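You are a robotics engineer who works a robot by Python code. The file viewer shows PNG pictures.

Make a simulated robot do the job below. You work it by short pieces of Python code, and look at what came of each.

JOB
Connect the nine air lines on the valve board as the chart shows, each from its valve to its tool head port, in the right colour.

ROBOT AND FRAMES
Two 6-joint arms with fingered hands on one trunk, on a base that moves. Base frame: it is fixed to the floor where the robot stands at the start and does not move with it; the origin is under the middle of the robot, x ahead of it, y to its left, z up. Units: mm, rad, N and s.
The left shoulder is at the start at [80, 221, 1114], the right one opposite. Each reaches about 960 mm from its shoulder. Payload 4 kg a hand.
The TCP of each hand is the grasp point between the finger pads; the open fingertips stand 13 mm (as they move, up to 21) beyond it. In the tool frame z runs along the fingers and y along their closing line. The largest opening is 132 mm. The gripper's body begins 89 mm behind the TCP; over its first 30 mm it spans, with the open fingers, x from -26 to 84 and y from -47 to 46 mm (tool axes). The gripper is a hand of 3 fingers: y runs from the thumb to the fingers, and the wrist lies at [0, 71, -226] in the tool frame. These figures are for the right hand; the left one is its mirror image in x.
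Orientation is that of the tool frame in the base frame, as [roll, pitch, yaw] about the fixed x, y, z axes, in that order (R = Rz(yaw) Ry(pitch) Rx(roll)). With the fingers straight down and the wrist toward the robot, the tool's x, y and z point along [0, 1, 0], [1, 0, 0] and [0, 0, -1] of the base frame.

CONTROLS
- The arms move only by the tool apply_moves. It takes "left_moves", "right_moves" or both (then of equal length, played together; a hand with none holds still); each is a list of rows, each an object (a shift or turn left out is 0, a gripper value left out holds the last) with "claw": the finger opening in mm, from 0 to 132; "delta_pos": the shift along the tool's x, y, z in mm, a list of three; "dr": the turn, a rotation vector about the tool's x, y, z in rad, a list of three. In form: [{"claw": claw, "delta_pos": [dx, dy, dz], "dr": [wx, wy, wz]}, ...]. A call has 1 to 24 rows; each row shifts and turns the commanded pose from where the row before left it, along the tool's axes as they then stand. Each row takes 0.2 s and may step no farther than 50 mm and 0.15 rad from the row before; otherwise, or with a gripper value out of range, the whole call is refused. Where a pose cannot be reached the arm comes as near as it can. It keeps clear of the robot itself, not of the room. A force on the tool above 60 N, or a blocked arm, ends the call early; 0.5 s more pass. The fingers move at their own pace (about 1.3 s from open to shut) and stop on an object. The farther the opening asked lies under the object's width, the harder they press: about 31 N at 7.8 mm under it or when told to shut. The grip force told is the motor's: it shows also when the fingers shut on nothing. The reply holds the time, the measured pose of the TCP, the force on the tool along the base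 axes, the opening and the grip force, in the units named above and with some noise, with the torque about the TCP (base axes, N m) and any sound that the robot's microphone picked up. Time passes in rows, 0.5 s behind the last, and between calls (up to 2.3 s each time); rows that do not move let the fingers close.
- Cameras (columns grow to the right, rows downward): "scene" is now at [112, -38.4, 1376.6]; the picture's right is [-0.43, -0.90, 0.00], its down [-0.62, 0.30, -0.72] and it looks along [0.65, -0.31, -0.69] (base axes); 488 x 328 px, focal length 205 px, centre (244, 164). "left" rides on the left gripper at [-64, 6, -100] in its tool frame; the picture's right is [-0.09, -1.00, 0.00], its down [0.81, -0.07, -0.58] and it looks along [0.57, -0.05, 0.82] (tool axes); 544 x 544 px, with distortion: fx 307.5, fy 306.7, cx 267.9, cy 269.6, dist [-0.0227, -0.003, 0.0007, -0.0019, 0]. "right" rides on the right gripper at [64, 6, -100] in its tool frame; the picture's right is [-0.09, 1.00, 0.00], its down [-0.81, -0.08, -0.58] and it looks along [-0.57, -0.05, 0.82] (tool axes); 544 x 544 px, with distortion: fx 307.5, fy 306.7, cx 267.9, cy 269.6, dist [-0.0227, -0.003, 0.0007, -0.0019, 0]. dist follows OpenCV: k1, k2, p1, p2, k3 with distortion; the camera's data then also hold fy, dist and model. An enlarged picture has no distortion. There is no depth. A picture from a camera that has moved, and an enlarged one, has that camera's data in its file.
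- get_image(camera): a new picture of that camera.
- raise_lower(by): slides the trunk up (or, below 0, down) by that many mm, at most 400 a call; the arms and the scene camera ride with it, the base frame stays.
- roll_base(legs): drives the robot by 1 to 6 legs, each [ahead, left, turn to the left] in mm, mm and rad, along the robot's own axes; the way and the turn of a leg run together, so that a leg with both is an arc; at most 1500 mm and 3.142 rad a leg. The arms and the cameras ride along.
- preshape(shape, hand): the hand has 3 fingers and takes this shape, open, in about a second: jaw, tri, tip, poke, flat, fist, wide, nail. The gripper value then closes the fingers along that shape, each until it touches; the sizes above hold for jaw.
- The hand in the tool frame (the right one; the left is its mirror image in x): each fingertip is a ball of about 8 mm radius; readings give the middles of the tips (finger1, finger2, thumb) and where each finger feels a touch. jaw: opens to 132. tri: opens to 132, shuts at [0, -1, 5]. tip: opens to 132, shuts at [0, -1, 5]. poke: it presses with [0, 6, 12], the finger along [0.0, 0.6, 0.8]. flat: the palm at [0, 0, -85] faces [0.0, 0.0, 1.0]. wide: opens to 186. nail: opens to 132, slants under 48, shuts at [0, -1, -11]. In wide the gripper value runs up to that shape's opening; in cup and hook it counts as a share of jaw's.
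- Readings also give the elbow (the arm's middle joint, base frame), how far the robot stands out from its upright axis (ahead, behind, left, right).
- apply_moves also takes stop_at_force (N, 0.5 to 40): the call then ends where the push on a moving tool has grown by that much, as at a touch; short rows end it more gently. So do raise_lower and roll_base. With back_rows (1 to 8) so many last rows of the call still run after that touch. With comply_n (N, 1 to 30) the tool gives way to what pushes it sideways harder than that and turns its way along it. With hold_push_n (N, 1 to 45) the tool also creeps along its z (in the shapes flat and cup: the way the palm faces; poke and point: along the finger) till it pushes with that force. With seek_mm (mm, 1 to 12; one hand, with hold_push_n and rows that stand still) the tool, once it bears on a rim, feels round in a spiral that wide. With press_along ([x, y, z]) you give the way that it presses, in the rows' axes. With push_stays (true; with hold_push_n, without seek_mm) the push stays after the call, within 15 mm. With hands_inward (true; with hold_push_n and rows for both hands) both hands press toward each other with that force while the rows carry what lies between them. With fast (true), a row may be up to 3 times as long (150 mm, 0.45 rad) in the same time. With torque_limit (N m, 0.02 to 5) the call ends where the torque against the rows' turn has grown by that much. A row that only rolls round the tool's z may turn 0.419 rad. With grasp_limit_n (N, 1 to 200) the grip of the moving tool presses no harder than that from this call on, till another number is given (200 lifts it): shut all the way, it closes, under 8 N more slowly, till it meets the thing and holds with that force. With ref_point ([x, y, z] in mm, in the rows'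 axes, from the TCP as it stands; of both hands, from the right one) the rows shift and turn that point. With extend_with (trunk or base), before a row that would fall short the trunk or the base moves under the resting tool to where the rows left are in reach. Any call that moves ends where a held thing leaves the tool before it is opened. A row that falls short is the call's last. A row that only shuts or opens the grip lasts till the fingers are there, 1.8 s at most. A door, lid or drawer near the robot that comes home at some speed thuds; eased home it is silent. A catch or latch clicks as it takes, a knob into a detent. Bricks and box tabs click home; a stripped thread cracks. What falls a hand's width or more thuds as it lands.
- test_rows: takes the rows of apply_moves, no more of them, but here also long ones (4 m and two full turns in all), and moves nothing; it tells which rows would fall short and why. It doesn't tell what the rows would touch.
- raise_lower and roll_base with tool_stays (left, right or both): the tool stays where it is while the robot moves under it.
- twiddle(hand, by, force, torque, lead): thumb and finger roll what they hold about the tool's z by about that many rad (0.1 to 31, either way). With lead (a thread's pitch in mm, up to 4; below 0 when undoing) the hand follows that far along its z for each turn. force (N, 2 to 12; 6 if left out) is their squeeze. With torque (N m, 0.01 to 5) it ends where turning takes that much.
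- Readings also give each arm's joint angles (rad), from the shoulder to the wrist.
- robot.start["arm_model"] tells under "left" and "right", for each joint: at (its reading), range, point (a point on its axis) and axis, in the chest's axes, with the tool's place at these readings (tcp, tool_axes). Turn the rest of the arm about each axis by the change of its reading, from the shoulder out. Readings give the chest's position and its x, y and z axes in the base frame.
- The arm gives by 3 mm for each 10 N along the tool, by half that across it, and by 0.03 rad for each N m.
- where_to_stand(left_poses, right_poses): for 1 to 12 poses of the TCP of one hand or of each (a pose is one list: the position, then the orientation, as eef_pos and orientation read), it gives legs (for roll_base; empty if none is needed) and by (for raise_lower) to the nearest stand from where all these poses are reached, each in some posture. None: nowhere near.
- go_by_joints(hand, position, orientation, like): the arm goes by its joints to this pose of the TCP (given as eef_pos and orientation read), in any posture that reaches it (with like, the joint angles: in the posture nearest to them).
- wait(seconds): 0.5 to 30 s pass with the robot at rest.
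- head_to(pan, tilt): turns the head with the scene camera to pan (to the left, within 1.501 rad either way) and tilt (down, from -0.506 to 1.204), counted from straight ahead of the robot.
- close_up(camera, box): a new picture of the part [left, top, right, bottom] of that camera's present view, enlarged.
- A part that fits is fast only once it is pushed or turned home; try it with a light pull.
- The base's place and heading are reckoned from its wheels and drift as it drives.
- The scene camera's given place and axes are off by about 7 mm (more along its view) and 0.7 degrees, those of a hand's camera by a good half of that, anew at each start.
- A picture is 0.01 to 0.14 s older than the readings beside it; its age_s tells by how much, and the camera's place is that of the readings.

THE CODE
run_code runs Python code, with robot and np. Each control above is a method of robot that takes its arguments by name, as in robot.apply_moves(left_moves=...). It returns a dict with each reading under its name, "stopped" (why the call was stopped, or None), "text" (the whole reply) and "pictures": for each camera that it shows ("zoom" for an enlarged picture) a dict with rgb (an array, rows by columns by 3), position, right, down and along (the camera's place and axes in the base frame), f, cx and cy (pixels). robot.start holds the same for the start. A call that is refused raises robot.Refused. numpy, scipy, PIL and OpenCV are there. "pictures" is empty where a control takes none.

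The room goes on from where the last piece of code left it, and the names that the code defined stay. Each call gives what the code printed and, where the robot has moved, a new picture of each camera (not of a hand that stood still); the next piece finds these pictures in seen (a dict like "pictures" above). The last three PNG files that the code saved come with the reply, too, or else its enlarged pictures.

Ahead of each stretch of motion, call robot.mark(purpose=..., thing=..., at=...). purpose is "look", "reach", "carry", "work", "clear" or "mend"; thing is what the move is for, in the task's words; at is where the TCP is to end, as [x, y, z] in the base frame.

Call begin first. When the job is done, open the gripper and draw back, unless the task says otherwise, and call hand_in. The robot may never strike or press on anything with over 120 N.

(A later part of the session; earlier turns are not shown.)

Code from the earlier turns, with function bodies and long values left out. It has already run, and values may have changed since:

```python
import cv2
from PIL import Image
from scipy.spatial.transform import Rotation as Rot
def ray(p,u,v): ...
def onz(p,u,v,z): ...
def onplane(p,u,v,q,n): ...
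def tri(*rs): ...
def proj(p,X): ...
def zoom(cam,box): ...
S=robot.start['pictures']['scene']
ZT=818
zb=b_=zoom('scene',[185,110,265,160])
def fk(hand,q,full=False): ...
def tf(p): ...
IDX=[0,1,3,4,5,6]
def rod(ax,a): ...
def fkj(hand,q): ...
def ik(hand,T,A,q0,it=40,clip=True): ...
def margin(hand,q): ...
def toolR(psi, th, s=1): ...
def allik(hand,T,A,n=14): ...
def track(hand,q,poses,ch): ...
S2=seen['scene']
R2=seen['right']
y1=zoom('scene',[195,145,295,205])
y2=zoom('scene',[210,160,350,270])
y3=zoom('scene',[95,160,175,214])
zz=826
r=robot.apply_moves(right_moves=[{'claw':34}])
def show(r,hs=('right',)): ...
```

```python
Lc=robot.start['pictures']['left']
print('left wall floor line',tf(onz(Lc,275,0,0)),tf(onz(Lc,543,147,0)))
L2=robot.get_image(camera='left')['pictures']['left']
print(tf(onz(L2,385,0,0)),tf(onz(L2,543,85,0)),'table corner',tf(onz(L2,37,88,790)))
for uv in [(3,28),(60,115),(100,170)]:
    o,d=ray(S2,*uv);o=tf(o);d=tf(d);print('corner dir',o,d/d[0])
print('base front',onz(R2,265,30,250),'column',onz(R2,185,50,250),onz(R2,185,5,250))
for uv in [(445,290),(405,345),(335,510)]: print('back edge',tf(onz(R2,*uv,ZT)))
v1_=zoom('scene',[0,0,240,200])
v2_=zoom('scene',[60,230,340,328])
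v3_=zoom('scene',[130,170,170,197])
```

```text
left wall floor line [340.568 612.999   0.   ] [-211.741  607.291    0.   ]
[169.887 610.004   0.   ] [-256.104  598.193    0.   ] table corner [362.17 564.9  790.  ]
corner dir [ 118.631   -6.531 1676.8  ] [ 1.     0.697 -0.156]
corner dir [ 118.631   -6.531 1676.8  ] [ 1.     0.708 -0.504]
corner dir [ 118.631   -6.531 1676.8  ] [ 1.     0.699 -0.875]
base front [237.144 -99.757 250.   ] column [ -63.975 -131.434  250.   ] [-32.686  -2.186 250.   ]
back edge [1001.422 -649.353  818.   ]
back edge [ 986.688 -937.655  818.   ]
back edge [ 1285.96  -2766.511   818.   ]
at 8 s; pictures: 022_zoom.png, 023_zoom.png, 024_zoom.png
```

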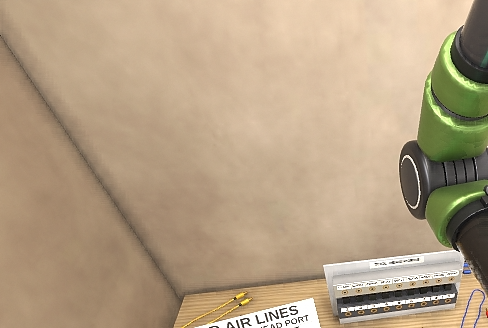

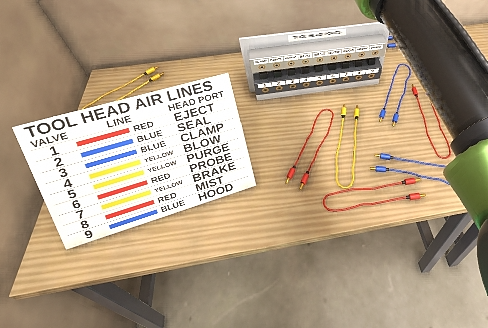

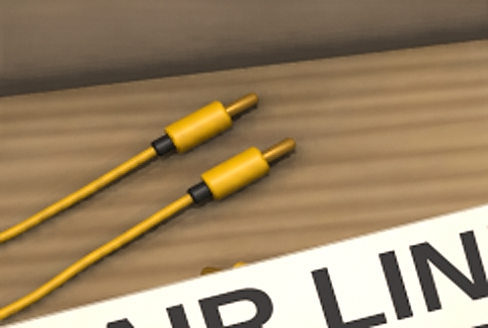

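```python
h=-0.277
RH=rod(np.array([0,0,1.]),h)   # table->base
def tf(p): return RH.T@np.array(p,float)
def fb(p): return RH@np.array(p,float)
SG={'right':-1,'left':1}
def TR(hand,psi,th=0.0): return toolR(psi,th,SG[hand])
CH=np.array([[464,497,815],[540,84,815],[700,111,1061],[629,530,1061.]])
CHP=np.array([(CH[0]*(1-u)+CH[1]*u)*(1-v)+(CH[3]*(1-u)+CH[2]*u)*v for u in np.linspace(0,1,30) for v in np.linspace(0,1,16)])
def clear_pts(P,rad):
    # clearance of spheres to wall, board, chart, table
    P=np.atleast_2d(P);rad=np.broadcast_to(rad,len(P))
    wall=np.minimum(1012-P[:,0],612-P[:,1])-rad
    lo=np.array([797,-338,700]);hi=np.array([850,88,1036]);d=np.maximum(np.maximum(lo-P,P-hi),0)
    board=np.linalg.norm(d,axis=1)-rad
    chart=np.linalg.norm(P[:,None]-CHP[None],axis=2).min(1)-rad
    lo=np.array([380,-2000,760]);hi=np.array([1002,570,815]);d=np.maximum(np.maximum(lo-P,P-hi),0)
    return dict(wall=wall.min(),board=board.min(),chart=chart.min(),table=(np.linalg.norm(d,axis=1)-rad).min())
def armclear(hand,q,ch,Rb=np.eye(3)):
    T,A,J,pts=fkj(hand,q);pts=[Rb@p+ch for p in pts]
    P=[];rad=[]
    for a,b,r_ in((pts[1],pts[3],55),(pts[3],pts[4],62),(pts[4],pts[5],45),(pts[5],pts[6],48)):
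        for u in np.linspace(0,1,6):P.append(a*(1-u)+b*u);rad.append(r_)
    return clear_pts(np.array(P),np.array(rad))
QI={'right':np.array([0,0.4,0,1.2,-0.75,-1.3,-1.3]),'left':np.array([0,0.4,0,1.2,0.75,-1.3,1.3])}
def solve(hand,P,psi,ch,th=0.08):
    q,e=ik(hand,np.array(P)-ch,TR(hand,0,th),QI[hand],clip=False)
    for p in np.linspace(0,psi,max(2,int(abs(psi)/0.3)+2)):
        q,e=ik(hand,np.array(P)-ch,TR(hand,p,th),q,it=20,clip=False)
    return q,e
D=np.radians
tg=[('right','RA',(540,-20,825),D(-212)),('right','YA',(695,-190,825),D(-17)),('right','BA',(530,-245,825),D(73)),('right','RB1',(473,-283,825),D(-93)),('right','RB2',(436,-280,825),D(-91)),('right','BC',(670,-300,825),D(-210)),('right','RC',(730,-420,825),D(-7)),
('right','v1',(778,37,858),0),('right','v9',(778,-285,858),0),('right','t1',(778,37,956),0),('right','t9',(778,-285,956),0),
('left','YB2',(924,380,825),D(-59)),('left','v4',(778,-84,858),0),('left','v5',(778,-124,858),0),('left','t6',(778,-165,956),0),('left','RA',(540,-20,825),D(148))]
for a0,l0,cz in((200,0,1414),(260,20,1480),(300,20,1520)):
    print('base',a0,l0,cz)
    for hand,n,P,psi in tg:
        ch=np.array([a0,l0,cz]);q,e=solve(hand,P,psi,ch)
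        c=armclear(hand,q,ch);k=min(c,key=c.get)
        print('   ',hand,n,np.round(q[IDX],2),'err',round(e,3),'marg',round(margin(hand,q),2),k,round(c[k]))
```

```text
base 200 0 1414
    right RA [-0.5  -0.29  1.99  0.42 -1.13  2.59] err 0.0 marg 0.41 chart 130
    right YA [-0.24  0.14  1.55 -0.68 -1.94 -1.17] err 0.0 marg 0.06 board 52
    right BA [ 0.12 -0.55  2.16 -0.07 -0.91 -2.91] err 0.0 marg 0.09 table 133
    right RB1 [ 0.18 -0.3   1.99 -0.21 -2.38 -0.19] err 0.0 marg -0.37 table 133
    right RB2 [ 0.18 -0.4   2.07 -0.23 -2.34 -0.24] err 0.0 marg -0.33 table 133
    right BC [ 0.38  0.05  1.65  0.7  -1.64  1.82] err 0.0 marg 0.36 board 80
    right RC [ 0.28  0.21  1.45 -0.68 -1.48 -1.7 ] err 0.0 marg 0.53 board 30
    right v1 [-0.6   0.59  0.96 -0.63 -1.88 -1.04] err 0.0 marg 0.13 board -15
    right v9 [-0.01  0.27  1.46 -0.7  -1.65 -1.62] err 0.0 marg 0.36 board -15
    right t1 [-0.6   0.6   1.24 -0.71 -2.1  -1.23] err 0.0 marg -0.09 board 49
    right t9 [-0.01  0.32  1.68 -0.73 -1.85 -1.8 ] err 0.0 marg 0.16 board 49
    left YB2 [ 0.24  1.17 -0.32 -0.71 -0.21 -2.15] err 0.0 marg -0.36 wall 69
    left v4 [-0.66  0.71  0.75 -0.6  -1.84 -0.93] err 0.0 marg 0.17 board -15
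    left v5 [-0.71  0.89  0.41 -0.56 -1.73 -0.8 ] err 0.0 marg 0.28 board -15
    left t6 [-0.76  0.92  0.65 -0.59 -1.98 -0.91] err 0.0 marg 0.02 board 49
    left RA [-0.54 -0.04  1.75  0.71 -1.75  1.71] err 0.0 marg 0.26 chart 64
base 260 20 1480
    right RA [-0.56 -0.44  1.9   0.45 -0.89  2.53] err 0.0 marg 0.47 chart 130
    right YA [-0.23 -0.02  1.54 -0.65 -1.8  -1.08] err 0.0 marg 0.2 board 52
    right BA [ 0.33 -0.66  2.01  0.14 -0.66 -3.22] err 0.0 marg -0.22 table 133
    right RB1 [ 0.32 -0.42  1.89 -0.27 -2.12 -0.3 ] err 0.0 marg -0.11 table 133
    right RB2 [ 0.35 -0.52  1.95 -0.31 -2.06 -0.37] err 0.0 marg -0.06 table 133
    right BC [ 0.5  -0.06  1.58  0.7  -1.58  1.61] err 0.0 marg 0.43 board 80
    right RC [ 0.37  0.09  1.42 -0.68 -1.3  -1.67] err 0.0 marg 0.7 board 30
    right v1 [-0.63  0.41  1.06 -0.61 -1.83 -0.96] err 0.0 marg 0.17 board -15
    right v9 [ 0.03  0.11  1.49 -0.7  -1.51 -1.56] err 0.0 marg 0.5 board -15
    right t1 [-0.63  0.4   1.38 -0.68 -2.07 -1.15] err 0.0 marg -0.06 board 49
    right t9 [ 0.03  0.12  1.75 -0.71 -1.73 -1.74] err 0.0 marg 0.28 board 49
    left YB2 [ 0.23  1.1  -0.45 -1.82 -0.15 -1.02] err 0.0 marg -0.48 wall 69
    left v4 [-0.75  0.65  0.68 -0.55 -1.77 -0.77] err 0.0 marg 0.24 board -15
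    left v5 [-0.8   0.84  0.32 -0.51 -1.65 -0.65] err 0.019 marg 0.28 board -12
    left t6 [-0.85  0.82  0.65 -0.53 -1.94 -0.77] err 0.0 marg 0.06 board 49
    left RA [-0.69 -0.13  1.65  0.7  -1.51  1.69] err 0.0 marg 0.5 chart 64
base 300 20 1520
    right RA [-0.68 -0.49  1.81  0.43 -0.71  2.59] err 0.0 marg 0.41 chart 130
    right YA [-0.26 -0.1   1.51 -0.63 -1.73 -0.99] err 0.0 marg 0.28 board 52
    right BA [ 0.48 -0.71  1.9   0.35 -0.54 -3.54] err 0.0 marg -0.54 table 133
    right RB1 [ 0.39 -0.49  1.81 -0.3  -1.96 -0.33] err 0.0 marg 0.05 table 133
    right RB2 [ 0.45 -0.58  1.85 -0.35 -1.89 -0.41] err 0.0 marg 0.12 table 133
    right BC [ 0.56 -0.13  1.53  0.69 -1.53  1.49] err 0.0 marg 0.48 board 80
    right RC [ 0.41  0.01  1.39 -0.7  -1.2  -1.63] err 0.0 marg 0.81 board 30
    right v1 [-0.68  0.34  1.06 -0.58 -1.79 -0.88] err 0.0 marg 0.21 board -15
    right v9 [ 0.04  0.01  1.48 -0.7  -1.43 -1.5 ] err 0.0 marg 0.58 board -15
    right t1 [-0.68  0.3   1.4  -0.65 -2.04 -1.06] err 0.0 marg -0.04 board 49
    right t9 [ 0.04  0.    1.78 -0.7  -1.65 -1.68] err 0.0 marg 0.36 board 49
    left YB2 [ 0.24  0.38  0.89 -0.23 -0.59 -2.67] err 0.0 marg 0.33 chart 1
    left v4 [-0.8   0.58  0.67 -0.52 -1.73 -0.69] err 0.0 marg 0.28 board -15
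    left v5 [-0.85  0.65  0.57 -0.48 -1.72 -0.64] err 0.017 marg 0.28 board -6
    left t6 [-0.9   0.72  0.71 -0.5  -1.94 -0.71] err 0.0 marg 0.07 board 49
    left RA [-0.78 -0.18  1.58  0.72 -1.36  1.68] err 0.0 marg 0.64 chart 64
at 8 s; pictures: none, as the robot has not moved
```

```python
from scipy.spatial.transform import Slerp
from scipy.ndimage import gaussian_filter1d
ST={'r':r}
def upd(r): ST['r']=r; return r
def pose(hand,r=None):
    r=r or ST['r']
    return tf(r[hand+'_eef_pos']),RH.T@Rot.from_euler('xyz',r[hand+'_orientation']).as_matrix()
def chest(r=None):
    r=r or ST['r']
    return tf(r['chest position']),RH.T@np.array(r['chest axes']).T
def joints(hand): return np.array(ST['r'][hand+'_joint angles'],float)
def rows_from(poses):
    out=[]
    for (p0,R0),(p1,R1) in zip(poses[:-1],poses[1:]):
        out.append({'delta_pos':[float(x) for x in R0.T@(p1-p0)],'dr':[float(x) for x in Rot.from_matrix(R0.T@R1).as_rotvec()]})
    return out
def resample(P,Rs,v=42.,w=0.13,n=None,ease=True):
    # P,Rs dense path -> rows poses with ease in/out
    P=np.array(P);RR=Rot.from_matrix(np.array(Rs))
    ds=np.maximum(np.linalg.norm(np.diff(P,axis=0),axis=1)/v,(RR[:-1].inv()*RR[1:]).magnitude()/w)+1e-9
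    s=np.r_[0,np.cumsum(ds)];L=s[-1]
    if n is None: n=max(1,int(np.ceil(L+(1.6 if ease and L>1 else 0))))
    wts=np.ones(n)
    if ease and n>=5: wts[[0,-1]]=0.4;wts[[1,-2]]=0.8
    elif ease and n>=3: wts[[0,-1]]=0.55
    u=np.r_[0,np.cumsum(wts)];u=np.clip(u/u[-1]*L,0,L)
    sl=Slerp(s,RR)
    return [(np.array([np.interp(x,s,P[:,k]) for k in range(3)]),sl(x).as_matrix()) for x in u]
def jpath(hand,q0,q1,m=60):
    ch,Rb=chest();P=[];Rs=[]
    for u in np.linspace(0,1,m):
        T,A,_,_=fkj(hand,q0+(q1-q0)*u);P.append(Rb@T+ch);Rs.append(Rb@A)
    return P,Rs
ql=joints('left')
for q1 in ([0.45,0.25,0,2.0,-0.6,-1.6,-1.0],[0.4,0.1,0,2.15,-0.6,-1.7,-1.1],[0.45,0.0,0,2.2,-0.6,-1.7,-1.1]):
    q1=np.array(q1);T,A,_,pts=fkj('left',q1);ch=np.array([280,20,1520])
    print(T+ch,A.T.round(2).tolist(),'elbow',pts[3]+ch,armclear('left',q1,ch))
for u in np.linspace(0,1,7):
    q=joints('right')*(1-u)+np.array([-0.25,0.0,0,1.7,-0.63,-1.8,-1.05])*u
    T,A,_,pts=fkj('right',q);print(round(u,2),T,A[:,2],pts[5])
```

```text
[ 866.718  554.    1204.703] [[0.23, 0.62, 0.75], [0.6, -0.7, 0.39], [0.77, 0.36, -0.53]] elbow [ 475.387  297.203 1166.539] {'wall': np.float64(89.94840378502363), 'board': np.float64(318.3830633736254), 'chart': np.float64(106.3558394516547), 'table': np.float64(289.5386427979099)}
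[ 813.758  496.716 1167.054] [[0.37, 0.63, 0.68], [0.6, -0.72, 0.35], [0.71, 0.28, -0.64]] elbow [ 428.024  270.134 1151.072] {'wall': np.float64(133.50226776983692), 'board': np.float64(320.7133291845246), 'chart': np.float64(125.55206180926962), 'table': np.float64(274.07192282003416)}
[ 767.1    503.03  1139.122] [[0.37, 0.67, 0.65], [0.65, -0.68, 0.34], [0.67, 0.3, -0.68]] elbow [ 392.943  257.36  1145.349] {'wall': np.float64(129.79554695797378), 'board': np.float64(338.5895122094802), 'chart': np.float64(146.73695278534285), 'table': np.float64(268.34871419940646)}
0.0 [ 231.524 -244.712  125.777] [ 0.002 -0.    -1.   ] [ 301.824 -244.564  351.514]
0.17 [ 188.98  -195.207  212.055] [-0.792  0.221 -0.569] [ 410.225 -236.248  284.6  ]
0.33 [ 318.157 -151.453  324.98 ] [-0.861  0.382  0.335] [ 496.838 -215.426  184.008]
0.5 [ 572.887 -115.083  281.032] [-0.138  0.476  0.868] [ 550.07  -186.705   56.892]
0.67 [766.046 -97.809  16.572] [0.697 0.484 0.529] [ 561.546 -156.927  -86.239]
0.83 [ 735.806 -121.99  -343.311] [ 0.874  0.332 -0.354] [ 527.379 -134.139 -232.441]
1.0 [ 489.008 -186.02  -592.726] [ 0.265  0.034 -0.964] [ 448.9   -126.262 -367.564]
at 8 s; pictures: none, as the robot has not moved
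```

```python
ch=np.array([280,20,1520])
q1,e=ik('left',np.array([640,350,1190])-ch,TR('left',D(-5),0.6),[0.2,0,0,2.1,-0.6,-1.5,-1.3])
print(q1,e,margin('left',q1),armclear('left',q1,ch))
P,Rs=jpath('left',ql,q1)
ps=resample(P,Rs);print(len(ps))
for p,R in ps[::2]:print(p,R[:,2])
rowsL=rows_from(ps)
print(robot.test_rows(left_moves=rowsL)['text'])
```

```text
[ 0.323 -0.435  0.     2.566 -0.431 -1.549 -1.932] 0.3702042335267149 0.0 {'wall': np.float64(225.17768593250958), 'board': np.float64(364.32478262216654), 'chart': np.float64(175.80997225797626), 'table': np.float64(310.0412581617595)}
16
[153.861 489.383 885.09 ] [ 0.226  0.423 -0.877]
[170.394 483.759 893.823] [ 0.294  0.381 -0.877]
[194.394 471.998 909.371] [ 0.384  0.299 -0.873]
[213.597 458.342 925.667] [ 0.441  0.213 -0.872]
[227.988 444.123 942.28 ] [ 0.467  0.131 -0.875]
[237.896 430.616 958.981] [ 0.464  0.063 -0.883]
[243.957 418.947 975.773] [ 0.44   0.017 -0.898]
[246.829 410.745 991.16 ] [ 0.405 -0.    -0.914]
left hand would fall short: row 7, 8, 9, 10, 11, 12 (row 7: the arm would meet the robot's body; short by 8.0 mm and 0.07 rad; no clear posture reaches the last pose from here; it does with the base -71.0 mm ahead and 71.0 to the left; it does with the tool turned by [0.244, -0.017, 0.105] rad about the base axes; with extend_with the robot looks for a place from which the rows are in reach)
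left fingertips at the last pose, as now bent (base frame): [[334.0, 252.0, 991.0], [356.0, 251.0, 1001.0], [356.0, 400.0, 984.0]]
at 8 s; pictures: scene
```

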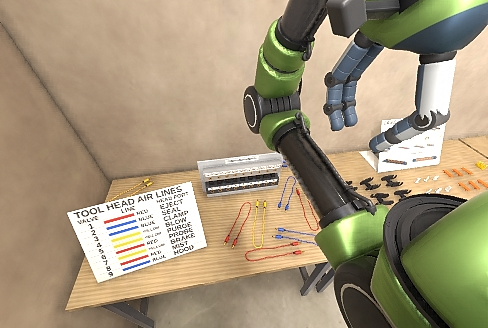

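```python
q1,e=ik('left',np.array([780,330,1170])-ch,TR('left',D(-5),0.55),[0.2,0,0,2.1,-0.6,-1.5,-1.3])
print(q1,e,margin('left',q1),armclear('left',q1,ch))
P,Rs=jpath('left',ql,q1)
ps=resample(P,Rs);print(len(ps))
for p,R in ps[::2]:print(p,R[:,2])
rowsL=rows_from(ps)
print(robot.test_rows(left_moves=rowsL)['text'])
```

```text
[ 0.097 -0.015  0.     2.379 -0.597 -1.679 -1.833] 2.076945255046419e-05 0.18685416532604338 {'wall': np.float64(251.8370688588476), 'board': np.float64(318.71127430058993), 'chart': np.float64(162.3936486633718), 'table': np.float64(267.81760079469495)}
16
[153.861 489.383 885.09 ] [ 0.226  0.423 -0.877]
[181.793 493.743 898.227] [ 0.294  0.398 -0.869]
[226.459 495.509 921.774] [ 0.389  0.342 -0.856]
[268.023 491.323 946.969] [ 0.457  0.277 -0.845]
[305.92  482.342 973.475] [ 0.5    0.213 -0.84 ]
[ 339.886  469.731 1001.138] [ 0.52   0.157 -0.84 ]
[ 369.933  454.584 1029.999] [ 0.522  0.117 -0.845]
[ 393.792  439.552 1057.203] [ 0.514  0.099 -0.852]
every row is in reach
left fingertips at the last pose, as now bent (base frame): [[488.0, 237.0, 1053.0], [508.0, 235.0, 1065.0], [511.0, 384.0, 1060.0]]
at 8 s; pictures: scene
```

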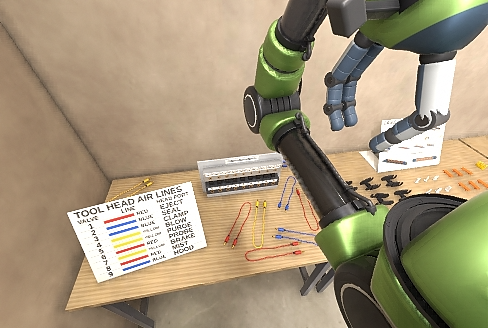

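```python
robot.mark(purpose='reach',thing='yellow air lines behind the chart',at=[float(x) for x in fb([780,330,1170])])
rowsL[0]['claw']=34
r=upd(robot.apply_moves(left_moves=rowsL));show(r,('left',))
r=upd(robot.raise_lower(by=106));show(r,('left',))
print(r['stands out'],r['chest position'],pose('left'))
```

```text
stopped None t 12.0
{'eef_pos': [502.4, 309.4, 1062.2], 'orientation': [3.141, -0.548, -0.085], 'wrist_force': [-0.7, 0.2, 0.1], 'ft_torque': [-0.03, 0.03, 0.01], 'grip_width': 33.3, 'gripper_force': 0.0, 'shape': 'jaw', 'fingertips': [[-11.9, 25.4, 4.7], [11.6, 24.9, 5.2], [-0.5, -26.2, 3.7]], 'joint angles': [0.096, -0.019, 0.0, 2.386, -0.599, -1.681, -1.831], 'elbow': [113.6, 222.7, 1039.1]}
stopped None t 14.0
{'eef_pos': [503.3, 308.2, 1168.1], 'orientation': [3.141, -0.548, -0.085], 'wrist_force': [-0.4, -0.9, 0.5], 'ft_torque': [0.01, -0.02, -0.01], 'grip_width': 33.3, 'gripper_force': 0.1, 'shape': 'jaw', 'fingertips': [[-11.9, 25.4, 4.7], [11.6, 24.9, 5.2], [-0.5, -26.2, 3.7]], 'joint angles': [0.096, -0.019, 0.0, 2.382, -0.599, -1.679, -1.831], 'elbow': [110.7, 222.3, 1144.7]}
[531.0, 290.0, 378.0, 316.0] [3.6, -0.1, 1519.4] (array([ 399.83,  434.09, 1168.1 ]), array([[ 0.838,  0.191,  0.512],
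       [ 0.163, -0.982,  0.099],
       [ 0.521,  0.001, -0.854]]))
at 14 s; pictures: scene, right, left
```

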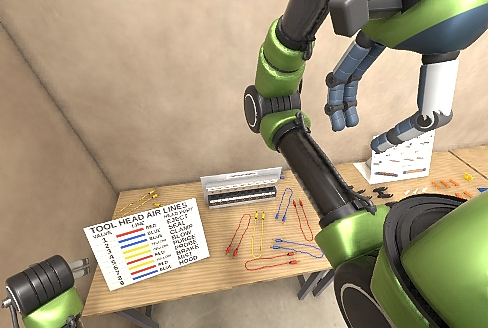

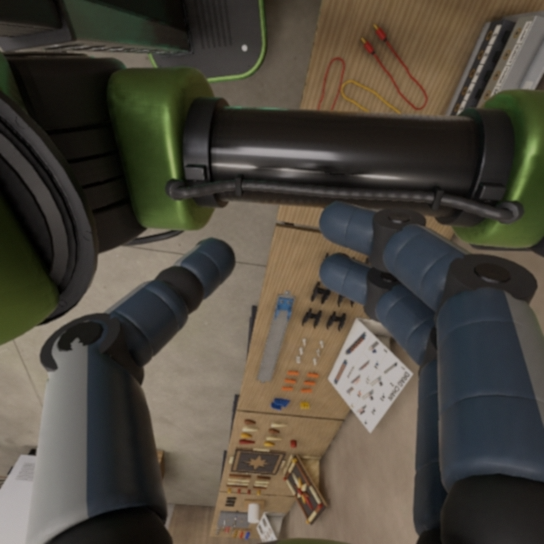

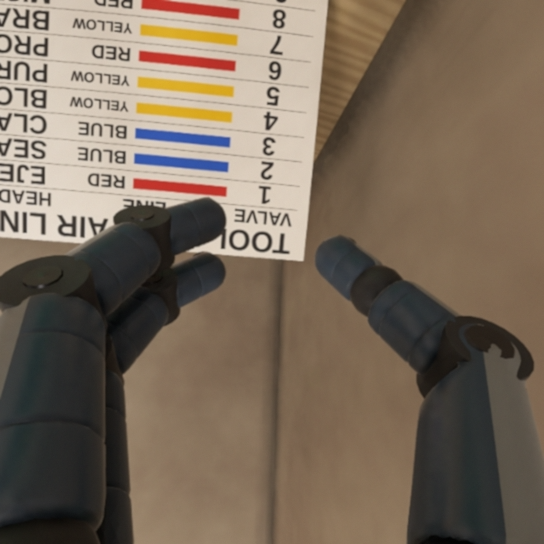

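```python
S3=seen['scene'];R3=seen['right'];L3=seen['left']
def tfp(p):
    q=dict(p)
    for k in('position','right','down','along'): q[k]=tf(p[k])
    return q
def intool(p,hand,r=None):
    T,A=pose(hand,r);q=tfp(p)
    q['position']=A.T@(q['position']-T)
    for k in('right','down','along'): q[k]=A.T@q[k]
    return q
pt=intool(R3,'right');print({k:pt[k] for k in('position','right','down','along')})
print(proj(pt,[[11.9,23.6,5],[-12,24,5.7],[-0.3,-25.3,3.9]]))
for n,uv,x in [('f1 tip',(340,222),12),('f1 j2 cap',(400,217),21),('f1 j1 cap',(490,273),23),('f2 tip',(338,272),-12),('th tip',(213,259),0),('th j2',(178,285),0),('th j1 cap',(80,340),11)]:
    print(n,onplane(pt,*uv,[x,0,0],np.array([1,0,0.])))
f1=zoom('right',[300,160,544,404]);f2=zoom('right',[20,190,264,434]);f3=zoom('scene',[100,175,175,225])
```

```text
{'position': array([ 63.606,   6.995, -98.218]), 'right': array([-0.092,  0.996, -0.001]), 'down': array([-0.815, -0.076, -0.575]), 'along': array([-0.572, -0.052,  0.819])}
[[325.187 219.801]
 [325.107 271.077]
 [201.227 259.206]]
f1 tip [12.    28.47   2.077]
f1 j2 cap [ 21.     42.482 -15.294]
f1 j1 cap [ 23.     49.506 -47.445]
f2 tip [-12.     29.079   4.38 ]
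th tip [  0.    -20.362   2.884]
th j2 [  0.    -30.639 -12.489]
th j1 cap [ 11.    -43.962 -46.897]
at 14 s; pictures: 032_zoom.png, 033_zoom.png, 034_zoom.png
```

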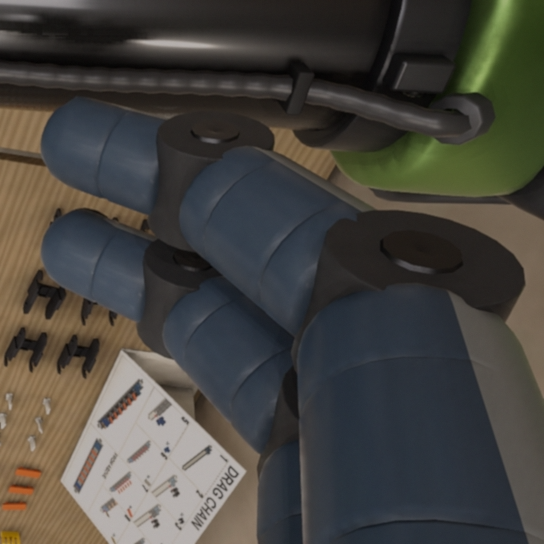

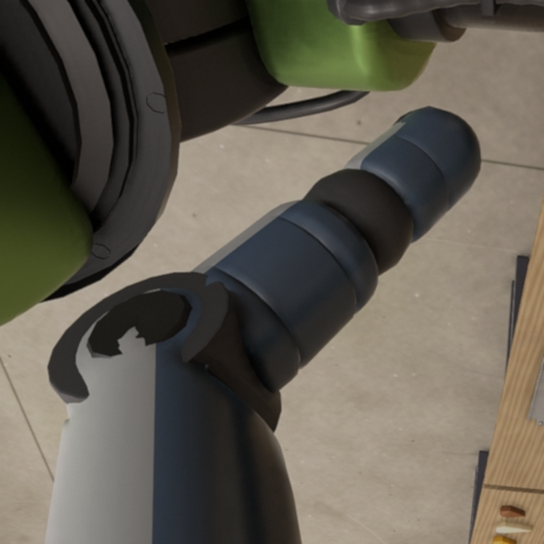

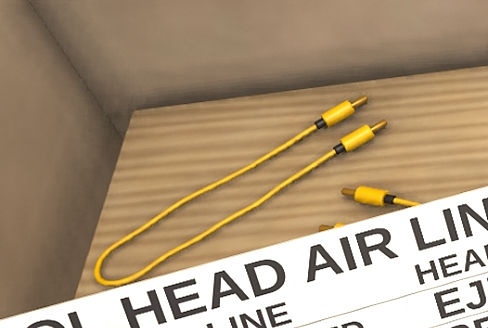

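```python
robot.mark(purpose='reach',thing='valve board and air lines',at=[float(x) for x in fb([780,330,1170])])
r=upd(robot.roll_base(legs=[[278,-20,-0.278]]));print(r['stopped'],r['robot x, y, heading'],chest(),r['stands out'])
r=upd(robot.head_to(pan=0.0,tilt=1.08));print(r['head pan, tilt'])
```

```text
None [272.8, -59.3, -0.273] (array([ 284.292,   18.449, 1519.8  ]), array([[ 1.   , -0.002,  0.004],
       [ 0.002,  1.   , -0.   ],
       [-0.004,  0.   ,  1.   ]])) [532.0, 290.0, 378.0, 316.0]
[-0.002, 1.08]
at 18 s; pictures: scene, right, left
```

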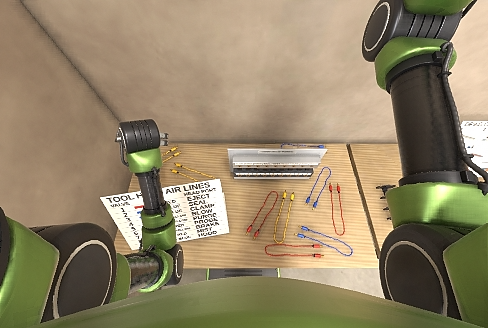

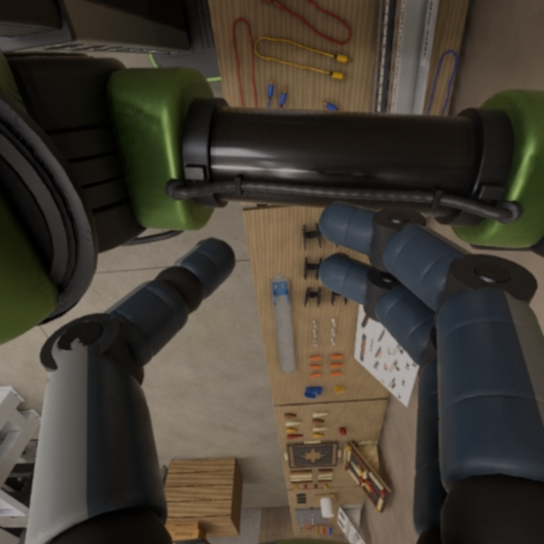

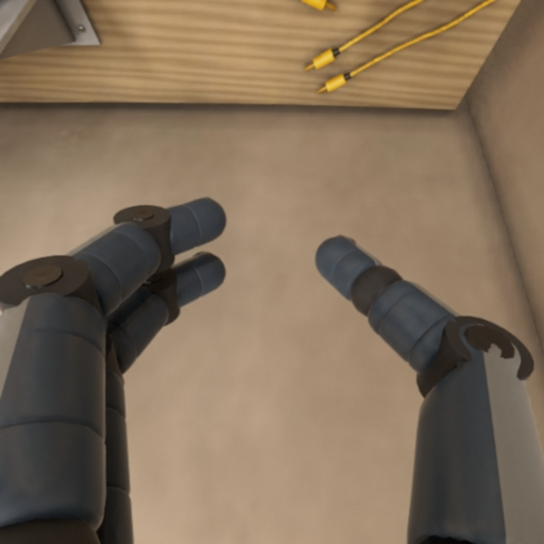

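```python
S4=seen['scene'];R4=seen['right'];L4=seen['left']
def mosaic(cam,a0,a1,l0,l1,z,res=0.7,base=None,tile=(80,54)):
    # top view (a up, l left) from enlarged pictures
    base=tfp(base or robot.get_image(camera=cam)['pictures'][cam])
    aa=np.arange(a1,a0,-res);ll=np.arange(l1,l0,-res)
    G=np.stack([np.repeat(aa,len(ll)),np.tile(ll,len(aa)),np.full(len(aa)*len(ll),z)],1)
    uv=proj(base,G);H,W=base['rgb'].shape[:2]
    out=np.zeros((len(G),3),np.uint8);done=np.zeros(len(G),bool)
    u0,v0=np.maximum(uv.min(0),0);u1,v1=np.minimum(uv.max(0),[W,H])
    for u in np.arange(u0,u1,tile[0]-2):
        for v in np.arange(v0,v1,tile[1]-2):
            uu=min(u,W-tile[0]);vv=min(v,H-tile[1])
            m=(uv[:,0]>=uu)&(uv[:,0]<=uu+tile[0])&(uv[:,1]>=vv)&(uv[:,1]<=vv+tile[1])&~done
            if not m.any():continue
            zp=tfp(zoom(cam,[uu,vv,uu+tile[0],vv+tile[1]]));q=proj(zp,G);hh,ww=zp['rgb'].shape[:2]
            m=(q[:,0]>=0)&(q[:,0]<=ww-1)&(q[:,1]>=0)&(q[:,1]<=hh-1)&~done
            im=cv2.remap(zp['rgb'],q[:,0].reshape(len(aa),-1).astype(np.float32),q[:,1].reshape(len(aa),-1).astype(np.float32),cv2.INTER_LINEAR).reshape(-1,3)
            out[m]=im[m];done|=m
    return out.reshape(len(aa),len(ll),3),(a1,l1,res)
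def grid(im,meta,step=50):
    a1,l1,res=meta;im=im.copy();H,W=im.shape[:2]
    for a in range(int(np.floor(a1/step))*step,int(a1-H*res),-step):
        y=int((a1-a)/res);cv2.line(im,(0,y),(8,y),(255,255,255),1);cv2.putText(im,str(a),(10,y+4),0,0.38,(255,255,255),1)
        for l in range(int(np.floor(l1/step))*step,int(l1-W*res),-step):
            x=int((l1-l)/res);cv2.drawMarker(im,(x,y),(255,255,255),cv2.MARKER_CROSS,4,1)
    for l in range(int(np.floor(l1/step))*step,int(l1-W*res),-step):
        x=int((l1-l)/res);cv2.putText(im,str(l),(x-14,12),0,0.38,(255,255,255),1)
    return im
def save(im,n): Image.fromarray(im).save(n)
M1,m1=mosaic('scene',380,1020,-560,120,822,res=0.75)
save(grid(M1,m1),'top1.png')
M2,m2=mosaic('scene',700,1020,60,600,822,res=0.75)
save(grid(M2,m2),'top2.png')
```

```text
at 18 s; pictures: top1.png, top2.png
```

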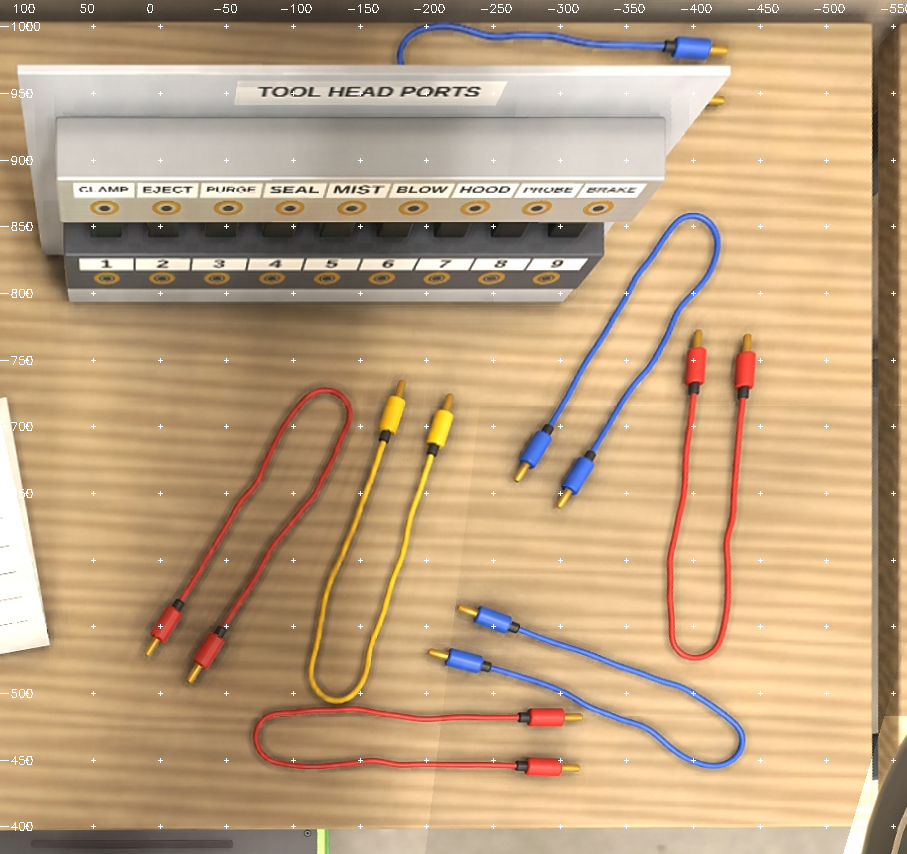

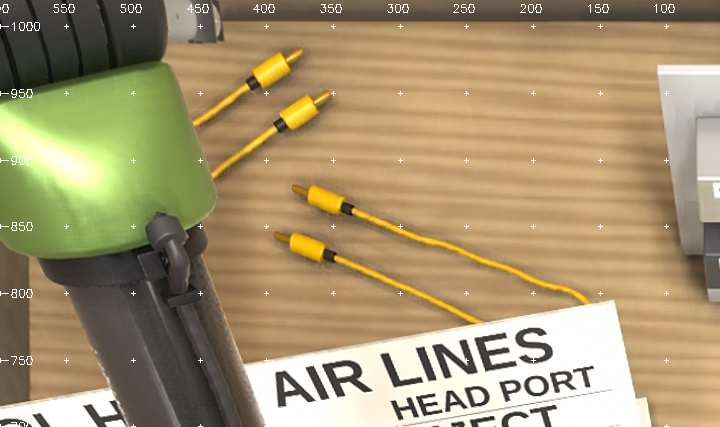

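```python
def ikw(hand,P,R,q0=None,**k):
    ch,Rb=chest();return ik(hand,Rb.T@(np.array(P,float)-ch),Rb.T@R,joints(hand) if q0 is None else q0,**k)
def eul(R): return [float(x) for x in Rot.from_matrix(RH@R).as_euler('xyz')]
def L(p): return [float(x) for x in fb(p)]
Pg=np.array([690,-205,1020.]);Rg=TR('right',D(-10),0.25)
q,e=ikw('right',Pg,Rg,QI['right']);print(q,e,margin('right',q))
Pg=np.array([660,-205,1060.]);Rg=TR('right',D(-10),0.35)
q,e=ikw('right',Pg,Rg,QI['right']);print(q,e,margin('right',q))
# joint-straight path for comparison
P,Rs=jpath('right',joints('right'),q,13);print(np.array(P))
```

```text
[-0.259 -0.194  0.     2.154 -0.796 -1.953 -1.358] 9.278201943361182e-08 0.05431401160610383
[-0.326 -0.298  0.     2.343 -0.852 -1.981 -1.323] 8.249217670725638e-06 0.02618133156539959
[[ 513.904 -225.312 1644.626]
 [ 469.006 -193.114 1659.166]
 [ 452.542 -161.339 1705.41 ]
 [ 477.367 -132.935 1763.607]
 [ 545.24  -109.395 1809.615]
 [ 645.808  -91.582 1821.1  ]
 [ 758.852  -80.569 1783.471]
 [ 859.253  -78.001 1693.915]
 [ 923.327  -85.723 1562.356]
 [ 934.759 -104.753 1409.033]
 [ 888.461 -134.051 1259.345]
 [ 791.352 -169.692 1137.389]
 [ 659.971 -204.996 1059.997]]
at 18 s; pictures: none, as the robot has not moved
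```

```python
Pg=np.array([700,-205,1100.]);Rg=TR('right',D(0),0.62)
q,e=ikw('right',Pg,Rg,QI['right']);print(q,e,margin('right',q))
robot.mark(purpose='reach',thing='yellow air line, first plug',at=L([690,-208,826]))
try:
    r=upd(robot.go_by_joints(hand='right',position=L(Pg),orientation=eul(Rg),like=[float(x) for x in q]));show(r)
except robot.Refused as ex: print('refused',ex)
```

```text
[-0.313 -0.374  0.     2.434 -0.852 -1.666 -1.289] 7.708127211579789e-05 0.1316863482618893
stopped None t 25.0
{'eef_pos': [616.8, -388.0, 1099.9], 'orientation': [-3.141, 0.617, 2.868], 'wrist_force': [0.8, 1.1, -0.6], 'ft_torque': [-0.04, -0.03, -0.01], 'grip_width': 33.9, 'gripper_force': 0.0, 'shape': 'tip', 'fingertips': [[12.4, 24.3, 5.3], [-11.5, 24.6, 5.5], [-0.3, -25.3, 3.9]], 'joint angles': [-0.312, -0.37, 0.0, 2.431, -0.85, -1.665, -1.295], 'elbow': [190.9, -294.9, 1157.6]}
at 25 s; pictures: scene, right
```

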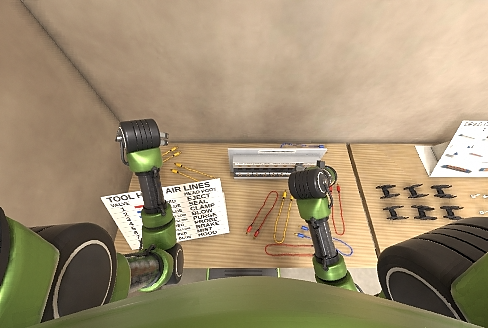

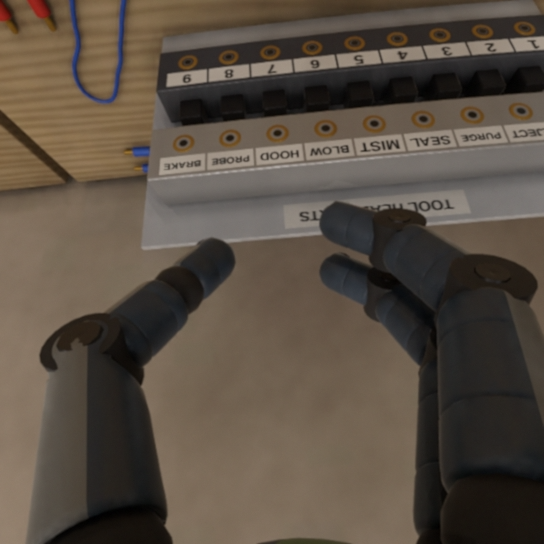

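```python
R5=seen['right'];r5=ST['r']
g1=zoom('right',[150,20,330,200]);g2=zoom('right',[230,15,320,105]);g3=zoom('right',[230,95,320,185])
print(intool(R5,'right')['position'],pose('right'))
```

```text
[ 64.2     5.732 -99.003] (array([ 699.395, -204.532, 1099.9  ]), array([[-0.816, -0.003,  0.579],
       [-0.003,  1.   ,  0.001],
       [-0.579, -0.   , -0.816]]))
at 25 s; pictures: 054_zoom.png, 055_zoom.png, 056_zoom.png
```

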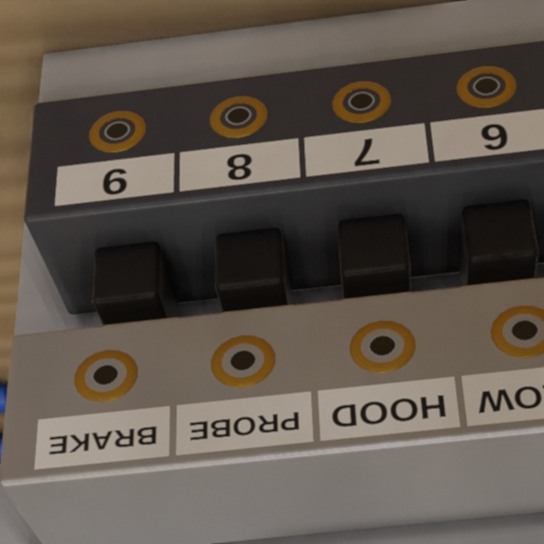

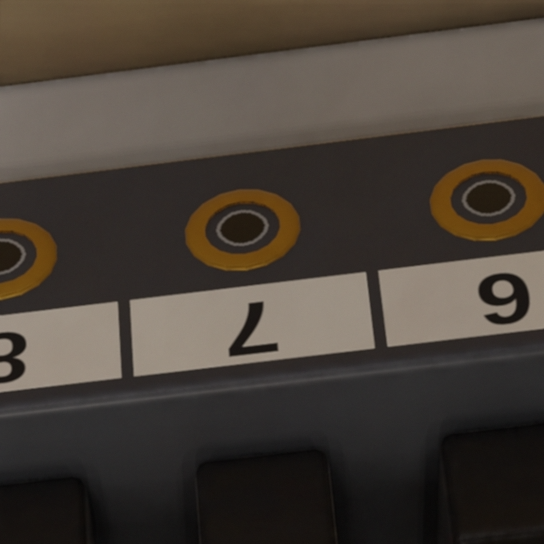

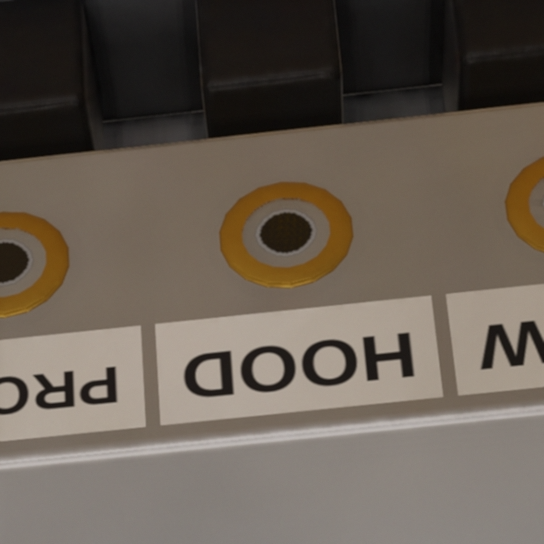

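```python
BD=dict(o=np.array([798.,36.,852.]),yaw=0.0,s=40.2,dz=100.,da=0.0)
def port(row,k,B=None):
    B=B or BD;c,s_=np.cos(B['yaw']),np.sin(B['yaw'])
    v=np.array([B['da']*row,-B['s']*(k-1),B['dz']*row]);return B['o']+np.array([c*v[0]-s_*v[1],s_*v[0]+c*v[1],v[2]])
CORR={'right':np.zeros(6),'left':np.zeros(6),'scene':np.zeros(6)}
def cor(p,c):
    # p in table frame; c: rotation vector and shift in the camera's own axes
    M=np.array([p['right'],p['down'],p['along']]).T;u,_,vt=np.linalg.svd(M);M=u@vt
    M2=M@Rot.from_rotvec(c[:3]).as_matrix();q=dict(p)
    q['right'],q['down'],q['along']=M2.T;q['position']=np.array(p['position'])+M@c[3:]
    return q
def cam_(p,name): return cor(tfp(p),CORR[name])
def warp(p,o,ex,ey,half,res):
    n=int(2*half/res)+1;g=(np.arange(n)-(n-1)/2)*res
    G=o+g[None,:,None]*ex+g[:,None,None]*ey;q=proj(p,G.reshape(-1,3)).astype(np.float32)
    return cv2.remap(p['rgb'],q[:,0].reshape(n,n),q[:,1].reshape(n,n),cv2.INTER_LINEAR),g
def zoom_at(cam,base,X,size):
    u,v=proj(base,X)[0];H,W=base['rgb'].shape[:2]
    if not(0<=u<W and 0<=v<H): return None
    sw,sh=size,size*H/W
    x0=np.clip(u-sw/2,0,W-sw);y0=np.clip(v-sh/2,0,H-sh)
    return zoom(cam,[x0,y0,x0+sw,y0+sh])
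def fitcirc(pts,r0=None,tol=0.35,n=300):
    best=None;rg_=np.random.default_rng(1)
    if len(pts)<12:return None
    def ls(p):
        A=np.c_[2*p,np.ones(len(p))];x=np.linalg.lstsq(A,(p**2).sum(1),rcond=None)[0];return x[:2],np.sqrt(max(1e-9,x[2]+x[:2]@x[:2]))
    for _ in range(n):
        c,rr=ls(pts[rg_.choice(len(pts),3,replace=False)])
        if r0 and not(r0[0]<rr<r0[1]):continue
        m=np.abs(np.linalg.norm(pts-c,axis=1)-rr)<tol
        if best is None or m.sum()>best.sum():best=m
    if best is None or best.sum()<8:return None
    for _ in range(3):
        c,rr=ls(pts[best]);best=np.abs(np.linalg.norm(pts-c,axis=1)-rr)<tol
        if best.sum()<8:return None
    ang=np.arctan2(*(pts[best]-c).T[::-1]);cov=len(set((ang//(np.pi/18)).astype(int)))/36
    return c,rr,cov
def find_ring(cam,base,X,half=19):
    d=np.linalg.norm(X-base['position']);size=float(np.clip(2.3*half*base['f']/d,90,300)) if cam!='scene' else 80
    zr=zoom_at(cam,base,X,size)
    if zr is None:return None
    zp=cam_(zr,cam);ex,ey=np.array([0,-1.,0]),np.array([0,0,-1.])
    im,g=warp(zp,X,ex,ey,half,0.1);f=cv2.GaussianBlur(im,(0,0),1.5).astype(float)
    sat=(f[...,0]-f[...,2])/(f[...,0]+8);gr=f[...,1]/(f[...,0]+1)
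    m=((sat>0.5)&(gr>0.5)&(gr<0.82)&(f[...,0]>40)).astype(np.uint8)
    cs,_=cv2.findContours(m,cv2.RETR_LIST,cv2.CHAIN_APPROX_NONE)
    if not cs:return None
    pts=np.concatenate([c[:,0,:] for c in cs]).astype(float)*0.1+g[0]
    o=fitcirc(pts,(8.6,10.8))
    if o is None:return None
    c,rr,cov=o;Xc=X+c[0]*ex+c[1]*ey;uv=proj(zp,Xc)[0]
    raw={k:v for k,v in tfp(zr).items() if k!='rgb'}
    return dict(X=Xc,r=rr,cov=cov,uv=uv,raw=raw,im=im)
def rings(cam,base_raw,which=None,mincov=0.7):
    base=cam_(base_raw,cam);out={}
    for row in(0,1):
        for k in range(1,10):
            if which and (row,k) not in which: continue
            o=find_ring(cam,base,port(row,k))
            if o and o['cov']>=mincov: out[(row,k)]=o
    return out
o5=rings('right',R5)
for k,o in o5.items():print(k,o['X'],round(o['r'],2),o['cov'])
save(np.concatenate([o['im'][::2,::2] for o in list(o5.values())[:6]],1),'rings.png')
```

```text
(0, 5) [ 798.    -113.279  842.404] 9.65 0.8333333333333334
(0, 6) [ 798.    -154.469  842.918] 9.64 0.8888888888888888
(0, 7) [ 798.    -195.547  843.525] 9.61 1.0
(0, 8) [ 798.    -236.484  844.11 ] 9.58 1.0
(0, 9) [ 798.    -277.323  844.636] 9.56 1.0
(1, 4) [798.    -71.283 944.367] 9.54 0.7222222222222222
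(1, 5) [ 798.    -112.735  944.733] 9.54 0.7777777777777778
(1, 6) [ 798.    -154.032  945.147] 9.52 0.8888888888888888
(1, 7) [ 798.    -195.246  945.545] 9.49 1.0
(1, 8) [ 798.    -236.296  945.935] 9.47 1.0
(1, 9) [ 798.    -277.221  946.413] 9.44 1.0
at 25 s; pictures: rings.png
```

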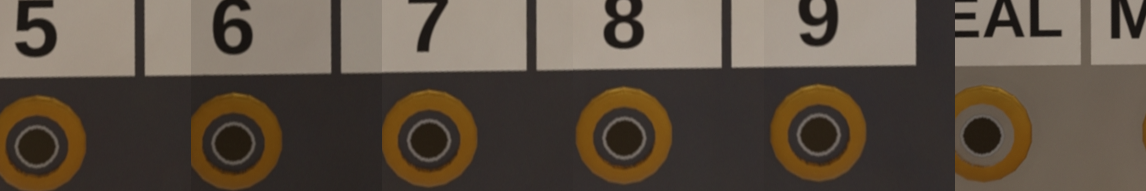

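```python
BD.update(o=np.array([792.5,43.,850.]),s=40.0,dz=99.,yaw=0.01)
VIEWS=[('right',o5)]
def dense(wps,blend=0.25,m=40):
    # polyline of poses with rounded corners; returns dense positions and rotations
    P=[];Q=[]
    for (p0,R0),(p1,R1) in zip(wps[:-1],wps[1:]):
        rv=Rot.from_matrix(R0.T@R1).as_rotvec()
        n=max(3,int(max(np.linalg.norm(p1-p0)/2.0,np.linalg.norm(rv)/0.007)))
        for u in np.linspace(0,1,n,endpoint=False):
            P.append(p0+(p1-p0)*u);Q.append(Rot.from_matrix(R0@Rot.from_rotvec(rv*u).as_matrix()).as_quat())
    P.append(wps[-1][0]);Q.append(Rot.from_matrix(wps[-1][1]).as_quat())
    P=np.array(P);Q=np.array(Q)
    for i in range(1,len(Q)):
        if Q[i]@Q[i-1]<0:Q[i]=-Q[i]
    if len(wps)>2 and blend>0:
        sg=blend*m;k=min(len(P)-1,int(4*sg))
        def sm(X):
            Y=np.concatenate([2*X[0]-X[k:0:-1],X,2*X[-1]-X[-2:-k-2:-1]]);return gaussian_filter1d(Y,sg,axis=0,mode='nearest')[k:k+len(X)]
        P2,Q2=sm(P),sm(Q);P2[0],P2[-1],Q2[0],Q2[-1]=P[0],P[-1],Q[0],Q[-1];P,Q=P2,Q2
    return P,Rot.from_quat(Q).as_matrix()
def check(hand,ps,q0=None,chz=None,verbose=True):
    ch,Rb=chest();q=joints(hand) if q0 is None else q0
    if chz is not None: ch=ch+chz
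    worst=9;we=0;cl={};qs=[]
    for p,R in ps:
        q,e=ik(hand,Rb.T@(p-ch),Rb.T@R,q,it=30,clip=False);qs.append(q.copy())
        worst=min(worst,margin(hand,q));we=max(we,e)
        for k,v in armclear(hand,q,ch,Rb).items(): cl[k]=min(cl.get(k,1e9),round(float(v)))
    qs=np.array(qs)
    if verbose: print('rows',len(ps)-1,'margin',round(worst,2),'err',round(we,3),cl,'maxstep',np.abs(np.diff(qs,axis=0)).max().round(2),'end',q[IDX].round(2))
    return worst,we,cl,qs
CMD={}
def plan(hand,wps,start=None,blend=0.25,v=42.,w=0.13,n=None):
    s0=start or CMD.get(hand) or pose(hand)
    P,Rs=dense([s0]+[(np.array(p,float),R) for p,R in wps],blend)
    return resample(P,Rs,v,w,n)
def run(hand,ps,claw=None,claw_at=0,**kw):
    rows=rows_from(ps)
    if claw is not None: rows[min(claw_at,len(rows)-1)]['claw']=claw
    k=int(np.ceil(len(rows)/24));sz=int(np.ceil(len(rows)/k))
    for i in range(0,len(rows),sz):
        r=upd(robot.apply_moves(**{hand+'_moves':rows[i:i+sz]},**kw))
        if r['stopped']: print('STOPPED',r['stopped']);CMD.pop(hand,None);return r
    CMD[hand]=ps[-1]
    p,R=pose(hand);err=p-ps[-1][0]
    if np.linalg.norm(err)>4 or Rot.from_matrix(R.T@ps[-1][1]).magnitude()>0.03: print('off target',err,Rot.from_matrix(R.T@ps[-1][1]).magnitude());CMD.pop(hand,None)
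    return r
def GR(hand,psi,th=0.07,roll=0.04):
    # grasp attitude: slight tilt to the pin, thumb lowered a little
    return TR(hand,psi,th)@rod(np.array([1.,0,0]),-roll)
print((GR('right',0)@np.array([[12,16,5.3],[-12,16,5.5],[0,-16,3.9]]).T).T)
CMD['right']=(Pg,Rg)
ps=plan('right',[([680,-205,900],GR('right',D(-13)))]);check('right',ps)
for i in range(3): print(robot.get_image(camera='right')['pictures']['right']['position'])
```

```text
[[-11.645  16.199  -5.484]
 [ 12.31   16.207  -4.005]
 [  0.317 -15.831  -4.526]]
rows 7 margin 0.14 err 0.0 {'wall': 286, 'board': 82, 'chart': 214, 'table': 209} maxstep 0.13 end [-0.19 -0.15  1.78 -0.64 -1.82 -1.24]
[ 512.8 -352.8 1143.5]
[ 512.8 -352.8 1143.5]
[ 512.8 -352.8 1143.5]
at 25 s; pictures: none, as the robot has not moved
```

```python
r=run('right',ps);show(r)
R6=robot.get_image(camera='right')['pictures']['right'];r6=r
o6=rings('right',R6)
for k,o in o6.items():print(k,o['X'],round(o['r'],2),o['cov'])
print(intool(R6,'right')['position'])
```

```text
stopped None t 27.0
{'eef_pos': [596.8, -383.1, 899.4], 'orientation': [3.101, 0.069, 2.636], 'wrist_force': [-0.2, -0.1, 0.2], 'ft_torque': [0.01, 0.0, 0.02], 'grip_width': 33.9, 'gripper_force': 0.0, 'shape': 'tip', 'fingertips': [[12.4, 24.3, 5.3], [-11.5, 24.6, 5.5], [-0.3, -25.3, 3.9]], 'joint angles': [-0.188, -0.157, 0.0, 1.794, -0.644, -1.824, -1.236], 'elbow': [268.5, -290.7, 1141.9]}
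(0, 7) [ 794.9   -195.564  850.255] 9.48 1.0
(0, 8) [ 795.3   -235.942  850.387] 9.45 1.0
(0, 9) [ 795.7   -276.318  850.513] 9.43 1.0
(1, 7) [ 794.9   -195.199  951.106] 9.37 1.0
(1, 8) [ 795.3   -235.664  951.23 ] 9.36 1.0
(1, 9) [ 795.7   -276.121  951.361] 9.33 1.0
[  63.932    6.426 -101.272]
at 27 s; pictures: scene, right, 087_zoom.png, 088_zoom.png, 089_zoom.png
```

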